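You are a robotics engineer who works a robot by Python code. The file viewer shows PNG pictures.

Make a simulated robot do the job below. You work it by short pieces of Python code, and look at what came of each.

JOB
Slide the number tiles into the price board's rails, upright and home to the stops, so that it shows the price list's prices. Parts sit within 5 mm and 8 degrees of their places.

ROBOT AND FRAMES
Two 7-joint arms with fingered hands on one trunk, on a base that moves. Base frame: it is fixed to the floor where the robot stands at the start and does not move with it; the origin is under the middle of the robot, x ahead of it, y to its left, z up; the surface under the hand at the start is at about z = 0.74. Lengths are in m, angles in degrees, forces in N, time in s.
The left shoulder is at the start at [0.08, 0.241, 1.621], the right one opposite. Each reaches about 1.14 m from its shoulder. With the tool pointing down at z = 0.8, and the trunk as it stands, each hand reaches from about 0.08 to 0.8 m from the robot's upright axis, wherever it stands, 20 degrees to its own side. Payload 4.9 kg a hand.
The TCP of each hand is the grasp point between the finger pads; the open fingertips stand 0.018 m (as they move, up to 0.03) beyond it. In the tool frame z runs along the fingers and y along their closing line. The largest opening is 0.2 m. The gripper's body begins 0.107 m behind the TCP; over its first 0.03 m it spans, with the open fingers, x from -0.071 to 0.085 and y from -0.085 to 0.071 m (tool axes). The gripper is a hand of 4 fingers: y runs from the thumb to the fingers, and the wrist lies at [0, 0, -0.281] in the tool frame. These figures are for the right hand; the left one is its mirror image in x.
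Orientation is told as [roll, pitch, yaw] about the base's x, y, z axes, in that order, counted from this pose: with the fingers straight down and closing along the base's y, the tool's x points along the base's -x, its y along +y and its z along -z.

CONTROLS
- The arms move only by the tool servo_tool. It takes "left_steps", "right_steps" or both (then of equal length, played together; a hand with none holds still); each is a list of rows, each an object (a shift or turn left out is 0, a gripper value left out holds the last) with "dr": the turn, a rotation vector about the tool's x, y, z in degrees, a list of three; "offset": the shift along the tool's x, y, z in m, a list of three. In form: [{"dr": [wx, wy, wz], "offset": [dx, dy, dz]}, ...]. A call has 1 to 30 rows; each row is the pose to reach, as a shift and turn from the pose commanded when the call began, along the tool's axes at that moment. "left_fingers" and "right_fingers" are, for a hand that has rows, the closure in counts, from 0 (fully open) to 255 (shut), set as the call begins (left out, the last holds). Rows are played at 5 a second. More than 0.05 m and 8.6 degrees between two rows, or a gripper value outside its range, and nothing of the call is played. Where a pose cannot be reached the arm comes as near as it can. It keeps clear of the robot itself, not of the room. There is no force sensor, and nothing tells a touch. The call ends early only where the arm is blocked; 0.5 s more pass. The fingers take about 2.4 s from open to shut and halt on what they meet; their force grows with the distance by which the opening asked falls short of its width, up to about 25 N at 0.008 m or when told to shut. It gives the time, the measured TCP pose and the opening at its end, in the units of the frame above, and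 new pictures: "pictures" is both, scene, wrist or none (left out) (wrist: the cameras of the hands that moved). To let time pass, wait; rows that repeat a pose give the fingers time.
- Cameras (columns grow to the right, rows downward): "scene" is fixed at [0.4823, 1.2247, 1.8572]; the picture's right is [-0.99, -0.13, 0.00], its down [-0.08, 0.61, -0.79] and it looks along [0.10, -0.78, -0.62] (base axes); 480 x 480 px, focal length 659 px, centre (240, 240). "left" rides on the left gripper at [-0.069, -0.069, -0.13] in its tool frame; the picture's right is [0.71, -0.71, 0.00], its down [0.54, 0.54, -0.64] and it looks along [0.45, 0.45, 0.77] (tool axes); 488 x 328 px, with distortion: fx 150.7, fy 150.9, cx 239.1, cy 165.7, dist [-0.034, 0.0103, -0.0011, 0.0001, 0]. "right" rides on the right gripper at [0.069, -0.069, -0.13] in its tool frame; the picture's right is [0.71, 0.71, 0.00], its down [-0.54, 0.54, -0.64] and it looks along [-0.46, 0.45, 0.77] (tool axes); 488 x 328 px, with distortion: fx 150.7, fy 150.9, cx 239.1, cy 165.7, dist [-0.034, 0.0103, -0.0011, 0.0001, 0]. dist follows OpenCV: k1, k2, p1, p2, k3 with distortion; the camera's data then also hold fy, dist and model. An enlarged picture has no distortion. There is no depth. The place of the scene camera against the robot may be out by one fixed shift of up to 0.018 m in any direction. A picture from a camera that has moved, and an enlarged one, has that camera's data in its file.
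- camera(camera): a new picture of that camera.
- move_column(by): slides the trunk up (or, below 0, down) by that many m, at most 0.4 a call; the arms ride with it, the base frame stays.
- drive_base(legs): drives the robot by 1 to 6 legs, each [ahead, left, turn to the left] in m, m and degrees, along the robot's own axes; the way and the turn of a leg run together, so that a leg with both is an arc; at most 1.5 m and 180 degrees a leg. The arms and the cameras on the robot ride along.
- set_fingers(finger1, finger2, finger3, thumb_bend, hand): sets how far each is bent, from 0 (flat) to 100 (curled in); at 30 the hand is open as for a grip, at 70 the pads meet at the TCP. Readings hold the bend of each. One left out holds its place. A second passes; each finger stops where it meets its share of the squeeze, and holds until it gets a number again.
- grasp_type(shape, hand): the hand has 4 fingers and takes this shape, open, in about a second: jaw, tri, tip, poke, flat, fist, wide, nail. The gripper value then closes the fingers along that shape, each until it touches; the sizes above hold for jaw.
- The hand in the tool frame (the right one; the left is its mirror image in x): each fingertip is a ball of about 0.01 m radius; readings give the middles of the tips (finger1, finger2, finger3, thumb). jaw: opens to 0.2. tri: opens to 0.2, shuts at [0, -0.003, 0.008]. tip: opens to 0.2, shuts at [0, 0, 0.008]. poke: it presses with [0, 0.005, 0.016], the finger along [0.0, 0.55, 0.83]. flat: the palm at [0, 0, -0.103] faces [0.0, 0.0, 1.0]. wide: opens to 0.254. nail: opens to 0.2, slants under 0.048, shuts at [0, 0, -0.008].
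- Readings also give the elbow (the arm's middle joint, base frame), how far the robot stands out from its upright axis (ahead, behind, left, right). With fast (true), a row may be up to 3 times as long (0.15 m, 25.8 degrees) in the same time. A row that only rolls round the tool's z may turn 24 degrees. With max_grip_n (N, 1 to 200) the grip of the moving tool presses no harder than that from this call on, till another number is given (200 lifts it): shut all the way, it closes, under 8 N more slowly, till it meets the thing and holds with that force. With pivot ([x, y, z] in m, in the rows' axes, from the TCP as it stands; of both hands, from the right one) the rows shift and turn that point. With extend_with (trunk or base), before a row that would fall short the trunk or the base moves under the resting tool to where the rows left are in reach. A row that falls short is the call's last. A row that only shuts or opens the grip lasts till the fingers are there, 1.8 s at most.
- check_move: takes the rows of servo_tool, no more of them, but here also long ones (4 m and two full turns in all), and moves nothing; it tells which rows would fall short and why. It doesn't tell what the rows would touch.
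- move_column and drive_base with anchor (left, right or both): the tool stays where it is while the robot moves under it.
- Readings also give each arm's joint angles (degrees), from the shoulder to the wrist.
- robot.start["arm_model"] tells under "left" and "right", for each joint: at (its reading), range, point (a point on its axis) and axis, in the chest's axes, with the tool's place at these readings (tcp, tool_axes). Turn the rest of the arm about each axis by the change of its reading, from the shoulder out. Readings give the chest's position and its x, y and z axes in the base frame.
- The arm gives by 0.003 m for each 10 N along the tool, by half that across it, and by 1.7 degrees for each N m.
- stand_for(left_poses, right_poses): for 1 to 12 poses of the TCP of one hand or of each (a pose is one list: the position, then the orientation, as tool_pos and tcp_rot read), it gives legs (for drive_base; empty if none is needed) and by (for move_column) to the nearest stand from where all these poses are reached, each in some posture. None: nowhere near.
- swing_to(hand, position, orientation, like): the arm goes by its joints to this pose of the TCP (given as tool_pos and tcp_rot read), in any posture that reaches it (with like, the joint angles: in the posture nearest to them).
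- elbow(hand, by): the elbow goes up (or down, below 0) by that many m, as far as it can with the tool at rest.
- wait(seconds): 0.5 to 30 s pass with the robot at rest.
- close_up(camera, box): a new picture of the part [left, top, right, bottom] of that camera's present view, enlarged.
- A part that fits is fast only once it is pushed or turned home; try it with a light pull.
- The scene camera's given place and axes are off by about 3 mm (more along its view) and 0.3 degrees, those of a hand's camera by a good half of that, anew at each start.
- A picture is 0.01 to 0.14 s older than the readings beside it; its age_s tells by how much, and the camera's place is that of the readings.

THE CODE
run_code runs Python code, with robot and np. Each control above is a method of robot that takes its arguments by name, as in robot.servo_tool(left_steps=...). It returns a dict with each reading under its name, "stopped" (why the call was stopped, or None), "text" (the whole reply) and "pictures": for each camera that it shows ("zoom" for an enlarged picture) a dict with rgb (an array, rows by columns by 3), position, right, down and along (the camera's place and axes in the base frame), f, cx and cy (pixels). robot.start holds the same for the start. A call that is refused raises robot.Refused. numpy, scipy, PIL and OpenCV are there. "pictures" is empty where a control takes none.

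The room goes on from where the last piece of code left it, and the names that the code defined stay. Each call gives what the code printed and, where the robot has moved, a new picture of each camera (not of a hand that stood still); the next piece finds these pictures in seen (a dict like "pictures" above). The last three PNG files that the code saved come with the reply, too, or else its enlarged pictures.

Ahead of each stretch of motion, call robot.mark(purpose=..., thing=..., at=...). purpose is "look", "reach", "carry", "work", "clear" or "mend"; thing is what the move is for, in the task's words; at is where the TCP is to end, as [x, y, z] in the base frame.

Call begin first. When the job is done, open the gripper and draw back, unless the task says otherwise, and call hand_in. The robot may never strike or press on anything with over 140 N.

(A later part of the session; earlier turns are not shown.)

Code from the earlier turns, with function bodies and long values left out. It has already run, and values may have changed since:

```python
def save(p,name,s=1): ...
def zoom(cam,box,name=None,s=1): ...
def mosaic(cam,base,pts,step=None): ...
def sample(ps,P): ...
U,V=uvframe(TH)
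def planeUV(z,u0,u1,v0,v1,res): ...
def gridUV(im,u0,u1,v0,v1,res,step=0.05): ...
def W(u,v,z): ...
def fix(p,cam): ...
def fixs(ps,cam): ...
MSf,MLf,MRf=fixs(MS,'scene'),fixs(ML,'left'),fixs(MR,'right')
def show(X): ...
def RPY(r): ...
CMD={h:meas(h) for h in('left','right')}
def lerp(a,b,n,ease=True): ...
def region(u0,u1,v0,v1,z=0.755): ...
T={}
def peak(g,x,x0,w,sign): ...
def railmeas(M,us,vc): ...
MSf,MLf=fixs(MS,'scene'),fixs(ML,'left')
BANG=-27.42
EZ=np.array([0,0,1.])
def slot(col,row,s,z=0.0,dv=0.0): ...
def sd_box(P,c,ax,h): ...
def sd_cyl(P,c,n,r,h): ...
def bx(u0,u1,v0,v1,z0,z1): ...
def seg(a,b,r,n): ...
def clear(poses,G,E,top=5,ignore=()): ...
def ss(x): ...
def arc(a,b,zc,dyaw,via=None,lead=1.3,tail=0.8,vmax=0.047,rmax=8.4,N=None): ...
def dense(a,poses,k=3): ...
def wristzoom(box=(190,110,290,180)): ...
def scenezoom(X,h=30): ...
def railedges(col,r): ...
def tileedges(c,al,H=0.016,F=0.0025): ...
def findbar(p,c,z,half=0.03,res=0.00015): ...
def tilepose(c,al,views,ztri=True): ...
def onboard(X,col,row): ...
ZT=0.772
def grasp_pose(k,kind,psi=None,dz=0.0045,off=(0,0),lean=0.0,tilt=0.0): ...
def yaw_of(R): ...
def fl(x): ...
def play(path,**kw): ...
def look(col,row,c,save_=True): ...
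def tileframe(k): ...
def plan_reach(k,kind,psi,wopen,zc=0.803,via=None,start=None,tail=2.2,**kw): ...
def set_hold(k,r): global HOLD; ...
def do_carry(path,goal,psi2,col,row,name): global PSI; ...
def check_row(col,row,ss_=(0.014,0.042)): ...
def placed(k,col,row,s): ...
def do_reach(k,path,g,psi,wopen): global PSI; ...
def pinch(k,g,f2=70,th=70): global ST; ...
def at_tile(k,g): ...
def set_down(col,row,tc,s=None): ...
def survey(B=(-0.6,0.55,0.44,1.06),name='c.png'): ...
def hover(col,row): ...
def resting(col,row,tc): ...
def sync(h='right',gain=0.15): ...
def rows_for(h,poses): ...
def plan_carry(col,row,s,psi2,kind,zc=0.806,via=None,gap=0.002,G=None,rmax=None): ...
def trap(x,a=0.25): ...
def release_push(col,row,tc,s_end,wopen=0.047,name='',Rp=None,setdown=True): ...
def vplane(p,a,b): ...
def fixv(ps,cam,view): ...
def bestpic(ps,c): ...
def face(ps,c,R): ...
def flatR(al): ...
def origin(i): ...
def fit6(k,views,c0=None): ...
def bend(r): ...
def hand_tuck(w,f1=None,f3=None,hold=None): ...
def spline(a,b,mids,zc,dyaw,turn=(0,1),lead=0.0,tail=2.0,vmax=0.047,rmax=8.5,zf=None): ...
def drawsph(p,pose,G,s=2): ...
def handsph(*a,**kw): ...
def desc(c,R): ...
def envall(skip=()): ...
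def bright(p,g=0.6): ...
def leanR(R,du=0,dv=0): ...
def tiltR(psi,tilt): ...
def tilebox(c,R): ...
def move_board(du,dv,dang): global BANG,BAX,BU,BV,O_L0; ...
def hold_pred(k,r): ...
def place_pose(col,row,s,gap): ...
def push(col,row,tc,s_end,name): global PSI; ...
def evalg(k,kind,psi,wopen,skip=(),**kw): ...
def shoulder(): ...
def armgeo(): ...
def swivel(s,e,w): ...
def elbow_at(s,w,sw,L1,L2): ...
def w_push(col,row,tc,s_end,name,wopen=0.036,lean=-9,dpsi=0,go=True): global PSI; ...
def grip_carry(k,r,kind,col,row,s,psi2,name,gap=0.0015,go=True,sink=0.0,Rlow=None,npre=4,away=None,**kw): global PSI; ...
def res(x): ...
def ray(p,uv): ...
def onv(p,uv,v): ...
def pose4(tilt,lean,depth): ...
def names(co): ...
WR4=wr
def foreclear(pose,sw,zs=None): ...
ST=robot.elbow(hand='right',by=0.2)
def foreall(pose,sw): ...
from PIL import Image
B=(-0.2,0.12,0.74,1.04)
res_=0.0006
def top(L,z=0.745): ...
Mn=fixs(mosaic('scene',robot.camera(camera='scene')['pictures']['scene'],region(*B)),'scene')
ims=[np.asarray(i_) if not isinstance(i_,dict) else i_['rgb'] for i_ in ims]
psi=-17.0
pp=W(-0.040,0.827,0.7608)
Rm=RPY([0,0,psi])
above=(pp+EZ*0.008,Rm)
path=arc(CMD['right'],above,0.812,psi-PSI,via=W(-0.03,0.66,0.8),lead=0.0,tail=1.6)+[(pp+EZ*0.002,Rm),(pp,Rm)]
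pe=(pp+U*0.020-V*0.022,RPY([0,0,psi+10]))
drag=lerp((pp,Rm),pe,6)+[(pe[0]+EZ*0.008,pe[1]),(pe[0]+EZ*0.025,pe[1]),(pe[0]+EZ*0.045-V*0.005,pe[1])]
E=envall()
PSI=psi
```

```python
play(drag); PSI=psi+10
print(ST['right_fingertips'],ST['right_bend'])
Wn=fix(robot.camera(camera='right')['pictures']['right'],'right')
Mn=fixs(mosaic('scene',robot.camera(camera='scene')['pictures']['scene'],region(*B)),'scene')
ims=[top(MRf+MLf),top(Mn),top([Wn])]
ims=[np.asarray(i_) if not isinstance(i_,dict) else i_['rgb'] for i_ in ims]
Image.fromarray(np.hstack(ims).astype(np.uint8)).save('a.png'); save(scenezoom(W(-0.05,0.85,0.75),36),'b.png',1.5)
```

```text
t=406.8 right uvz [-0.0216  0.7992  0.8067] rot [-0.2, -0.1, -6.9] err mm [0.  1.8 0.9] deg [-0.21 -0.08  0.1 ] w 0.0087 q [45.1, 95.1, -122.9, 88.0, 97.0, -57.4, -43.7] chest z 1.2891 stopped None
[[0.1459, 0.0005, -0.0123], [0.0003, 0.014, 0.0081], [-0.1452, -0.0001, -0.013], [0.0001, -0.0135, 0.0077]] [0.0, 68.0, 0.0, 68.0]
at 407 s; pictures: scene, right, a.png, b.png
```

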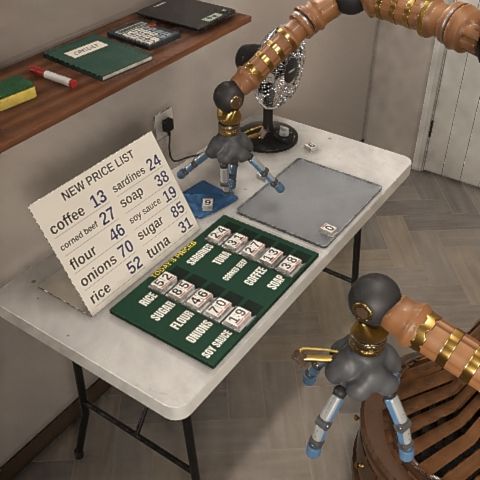

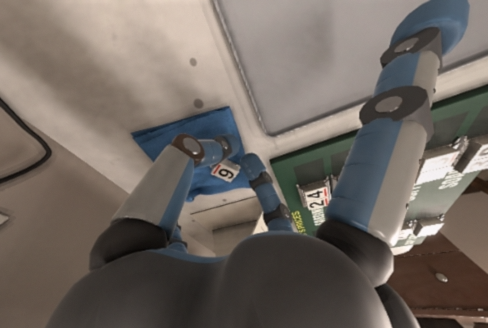

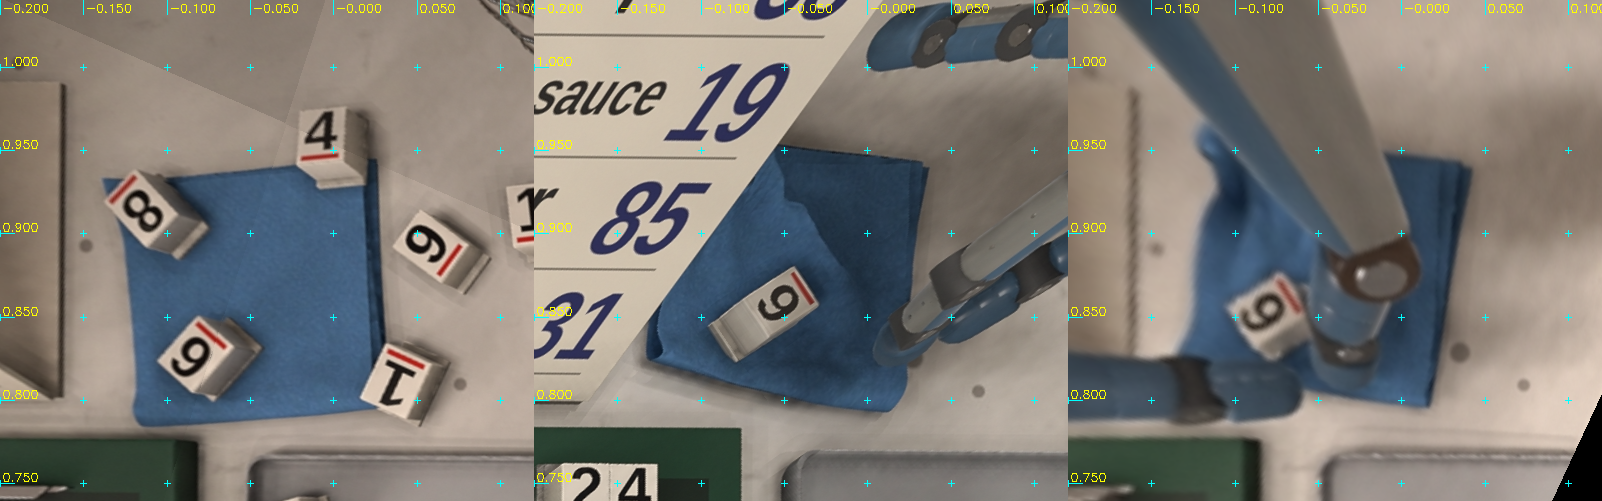

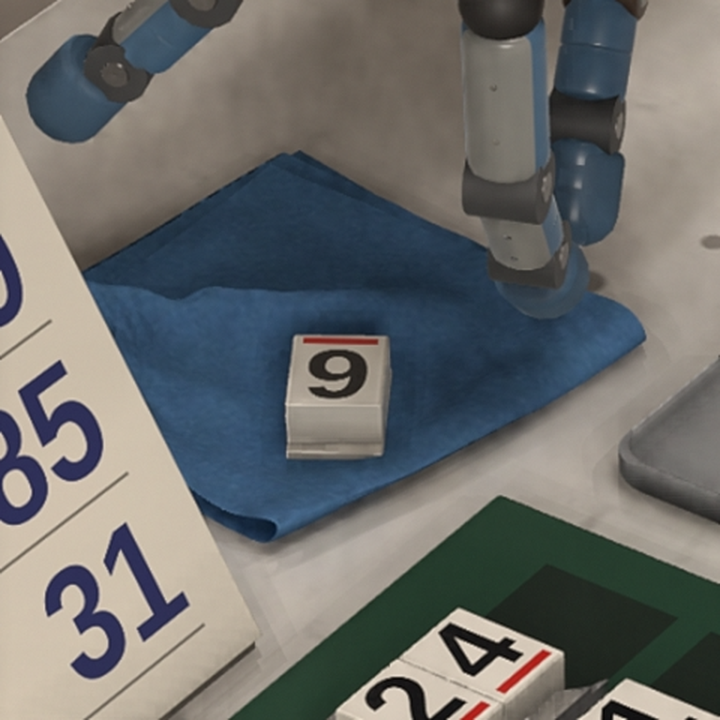

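```python
end=(W(0.16,0.54,0.92),CMD['right'][1])
a_=CMD['right']; path=[]
for s_i in trap(np.linspace(0,1,11)[1:]) if False else [float(trap(x)) for x in np.linspace(0,1,11)[1:]]:
    p_=a_[0]+(end[0]-a_[0])*s_i; path.append((p_,end[1]))
print(clear(dense(a_,path),handsph(0.2),envall(),4),[foreall(p,60) for p in path[::3]])
ck=robot.check_move(right_steps=rows_for('right',path))['text'].split('\n')[0]; print(ck); assert 'every row' in ck
robot.mark(purpose='clear',thing='price board',at=fl(end[0]))
play(path,right_fingers=0)
print(ST['right_gripper_width'])
M=survey()
names_=dict(L=['RICE','SUGAR','FLOUR','ONIONS','SOY SAUCE'],R=['SARDINES','TUNA','CORNED BEEF','COFFEE','SOAP'])
import io,contextlib
for col in 'LR':
    for row in range(5):
        bb=scenezoom(slot(col,row,0.028,ZT),24); out=[]
        for s0 in (0.014,0.042):
            with contextlib.redirect_stdout(io.StringIO()): q=tilepose(slot(col,row,s0,ZT),BANG,[bb],False)
            out.append(None if q is None else ((onboard(q[0],col,row)[:2]*1000).round(1).tolist(),round(q[1]-BANG,1)))
        print(names_[col][row],out)
for kk in (1,5,12,21):
    with contextlib.redirect_stdout(io.StringIO()): q=tilepose(T[kk]['c']+(U*0.008-V*0.012 if kk==1 else 0),T[kk]['al'],[scenezoom(T[kk]['c'],24)],False)
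    print(kk,T[kk]['d'],show(T[kk]['c']),round(T[kk]['al'],1),q and (show(q[0]),round(q[1],1)))
save(fix(zoom('scene',[20,120,330,380]),'scene'),'a.png',2); save(fix(zoom('scene',[125,205,325,370]),'scene'),'b.png',2)
```

```text
[('f2tip/board', 34.2, 0), ('f2tip/T4', 36.9, 0), ('f2tip/wallR01', 37.8, 0), ('f2/T4', 39.4, 0)] [(175, 77), (199, 126), (249, 197), (299, 263)]
every row is in reach
t=409.4 right uvz [0.1597 0.5401 0.9183] rot [-0.1, 0.0, -6.9] err mm [ 0.2  0.2 -1.7] deg [-0.1   0.01  0.1 ] w 0.1994 q [82.2, 107.6, -115.0, 140.7, 81.8, -60.7, -26.3] chest z 1.2894 stopped None
0.1994
RICE [([14.0, -0.1], -0.1), ([42.7, -0.3], 0.0)]
SUGAR [([14.1, -0.3], 0.0), ([42.2, -0.2], 0.0)]
FLOUR [([14.1, 0.1], -0.0), ([42.5, -0.4], -0.2)]
ONIONS [([14.2, -0.4], 0.0), ([42.2, 0.2], 0.1)]
SOY SAUCE [([14.4, 0.2], -0.2), ([42.6, 0.3], -0.4)]
SARDINES [([14.3, -0.2], -0.0), ([42.3, -0.5], -0.1)]
TUNA [([14.2, -0.3], 0.1), ([42.2, -0.6], 0.2)]
CORNED BEEF [([14.3, -0.2], 0.1), ([42.3, 0.1], -0.1)]
COFFEE [([14.3, -0.6], -0.1), ([42.3, 0.1], -0.1)]
SOAP [([14.4, -0.1], -0.1), ([42.4, 0.1], 0.0)]
1 6 [-0.078  0.858  0.761] 93.9 (array([-0.069,  0.845,  0.761]), 96.3)
5 0 [0.019 0.496 0.76 ] 148.7 (array([0.019, 0.496, 0.76 ]), 148.8)
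12 5 [0.156 0.798 0.756] -37.3 (array([0.156, 0.797, 0.756]), -37.3)
21 9 [0.392 0.763 0.756] 133.5 (array([0.392, 0.763, 0.756]), 133.6)
at 409 s; pictures: scene, right, c.png, a.png, b.png
```

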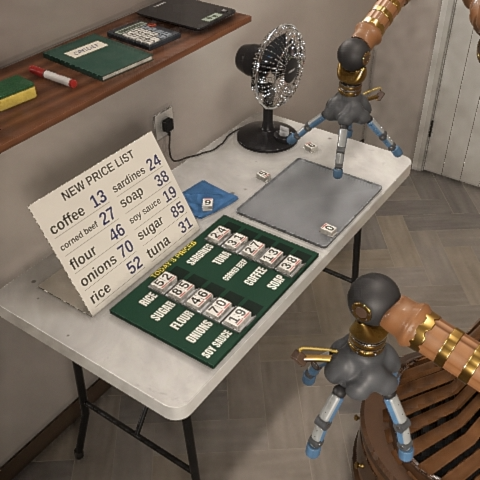

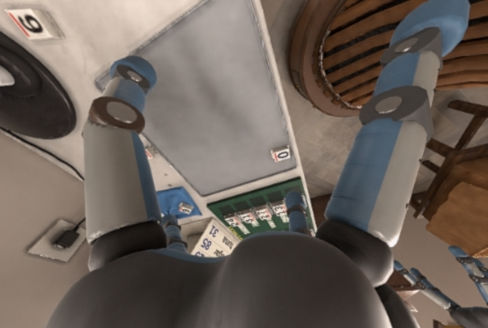

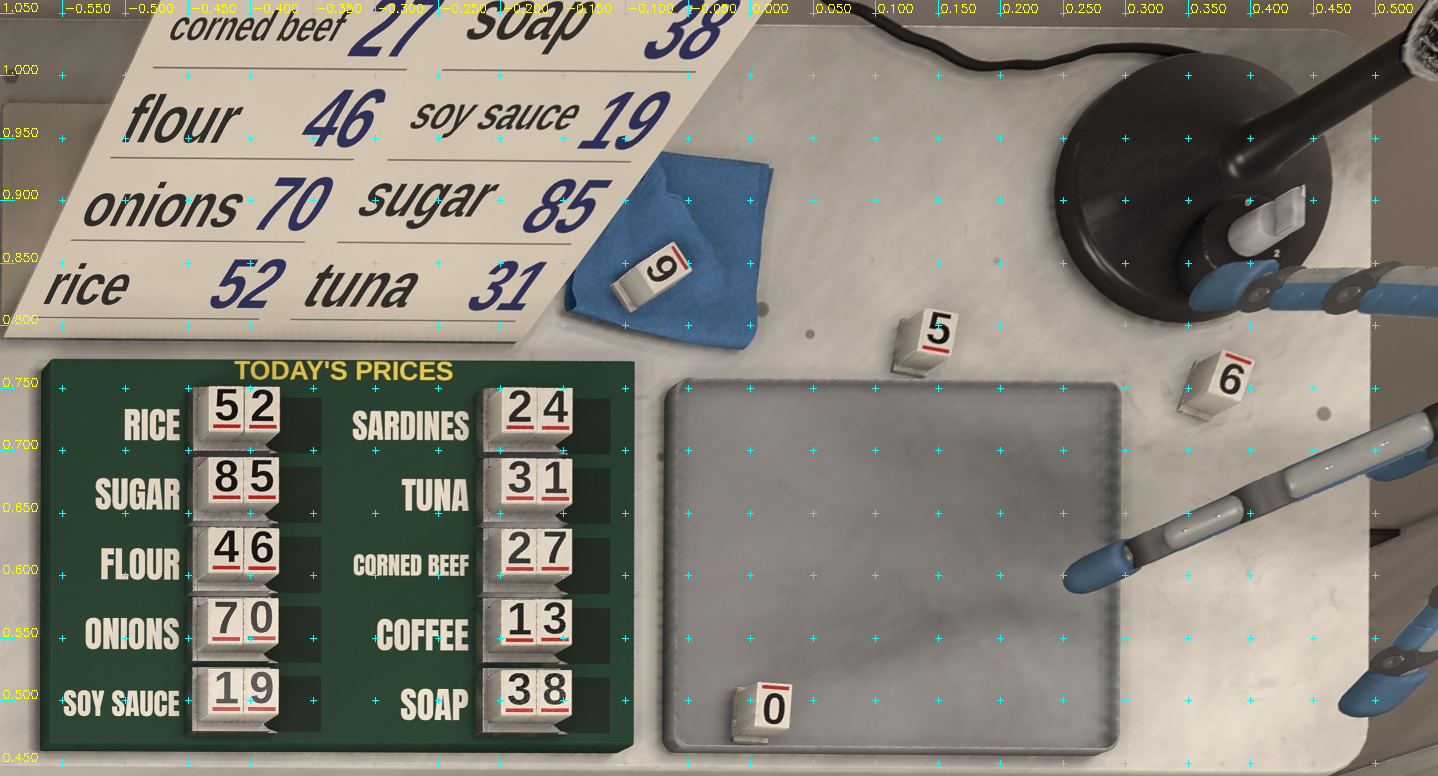

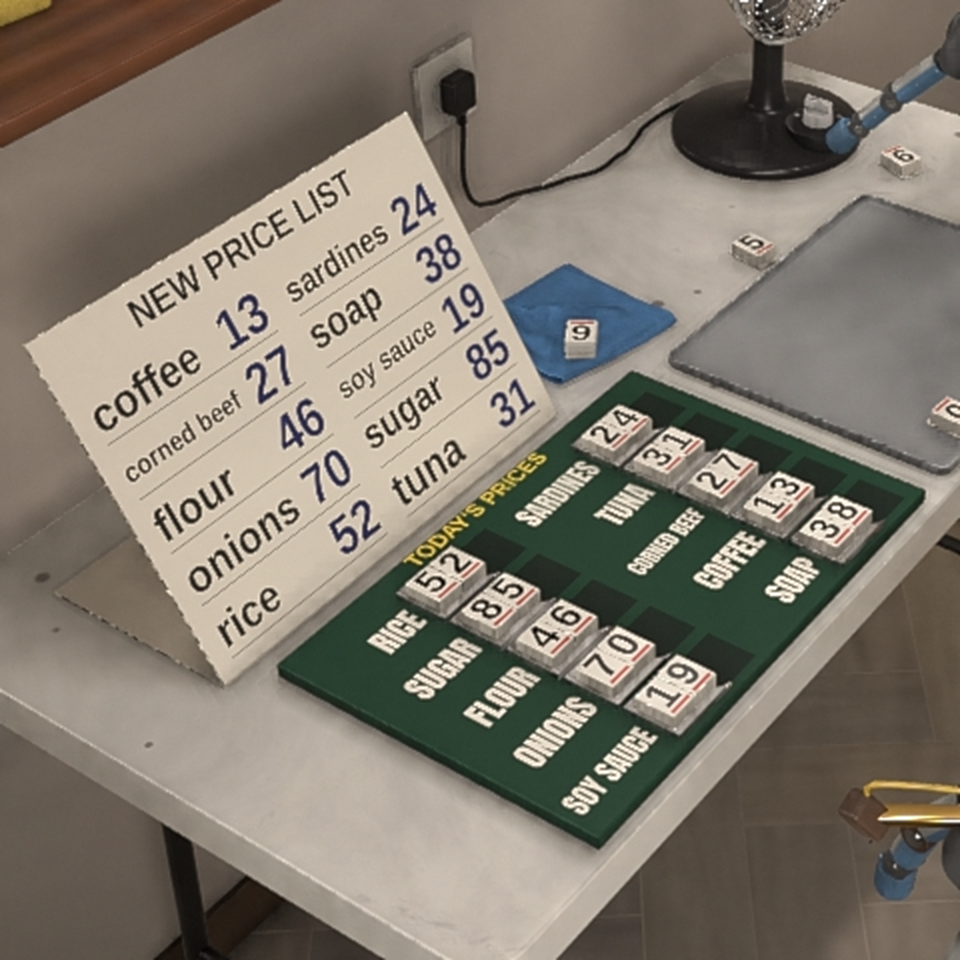

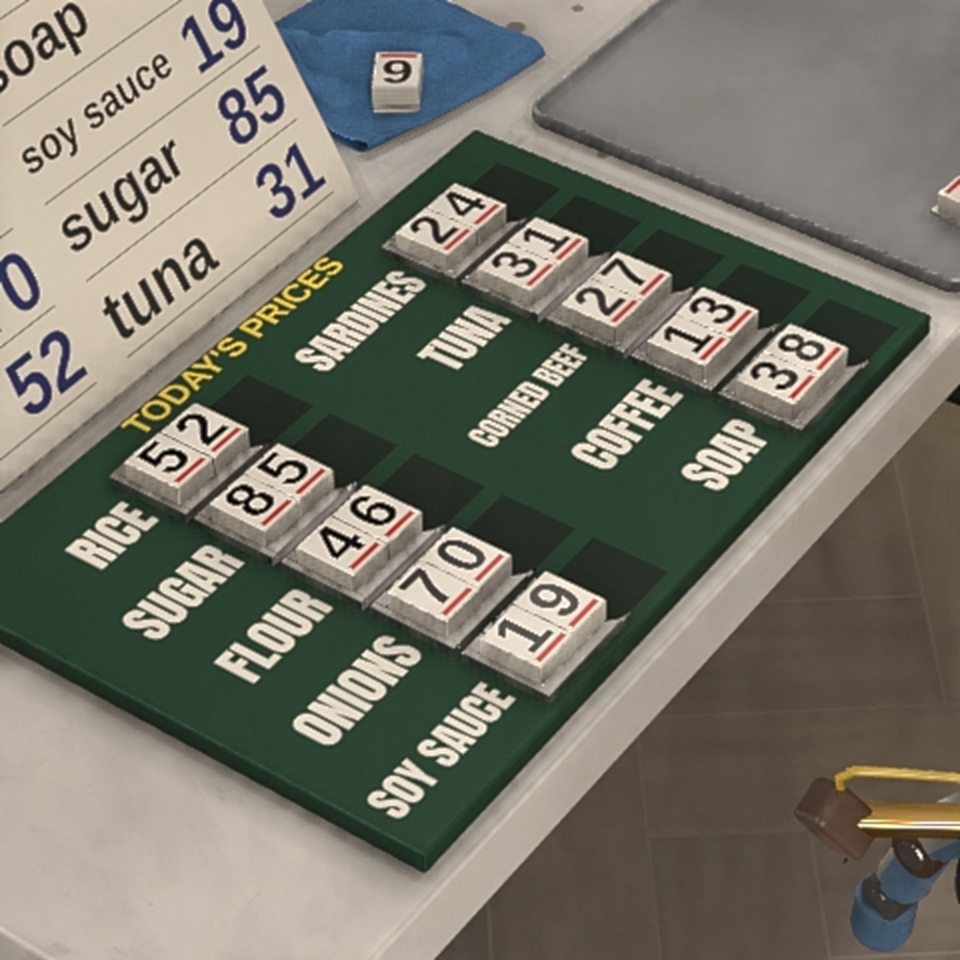

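Request:
hand_in()

```text
Handed in.
```

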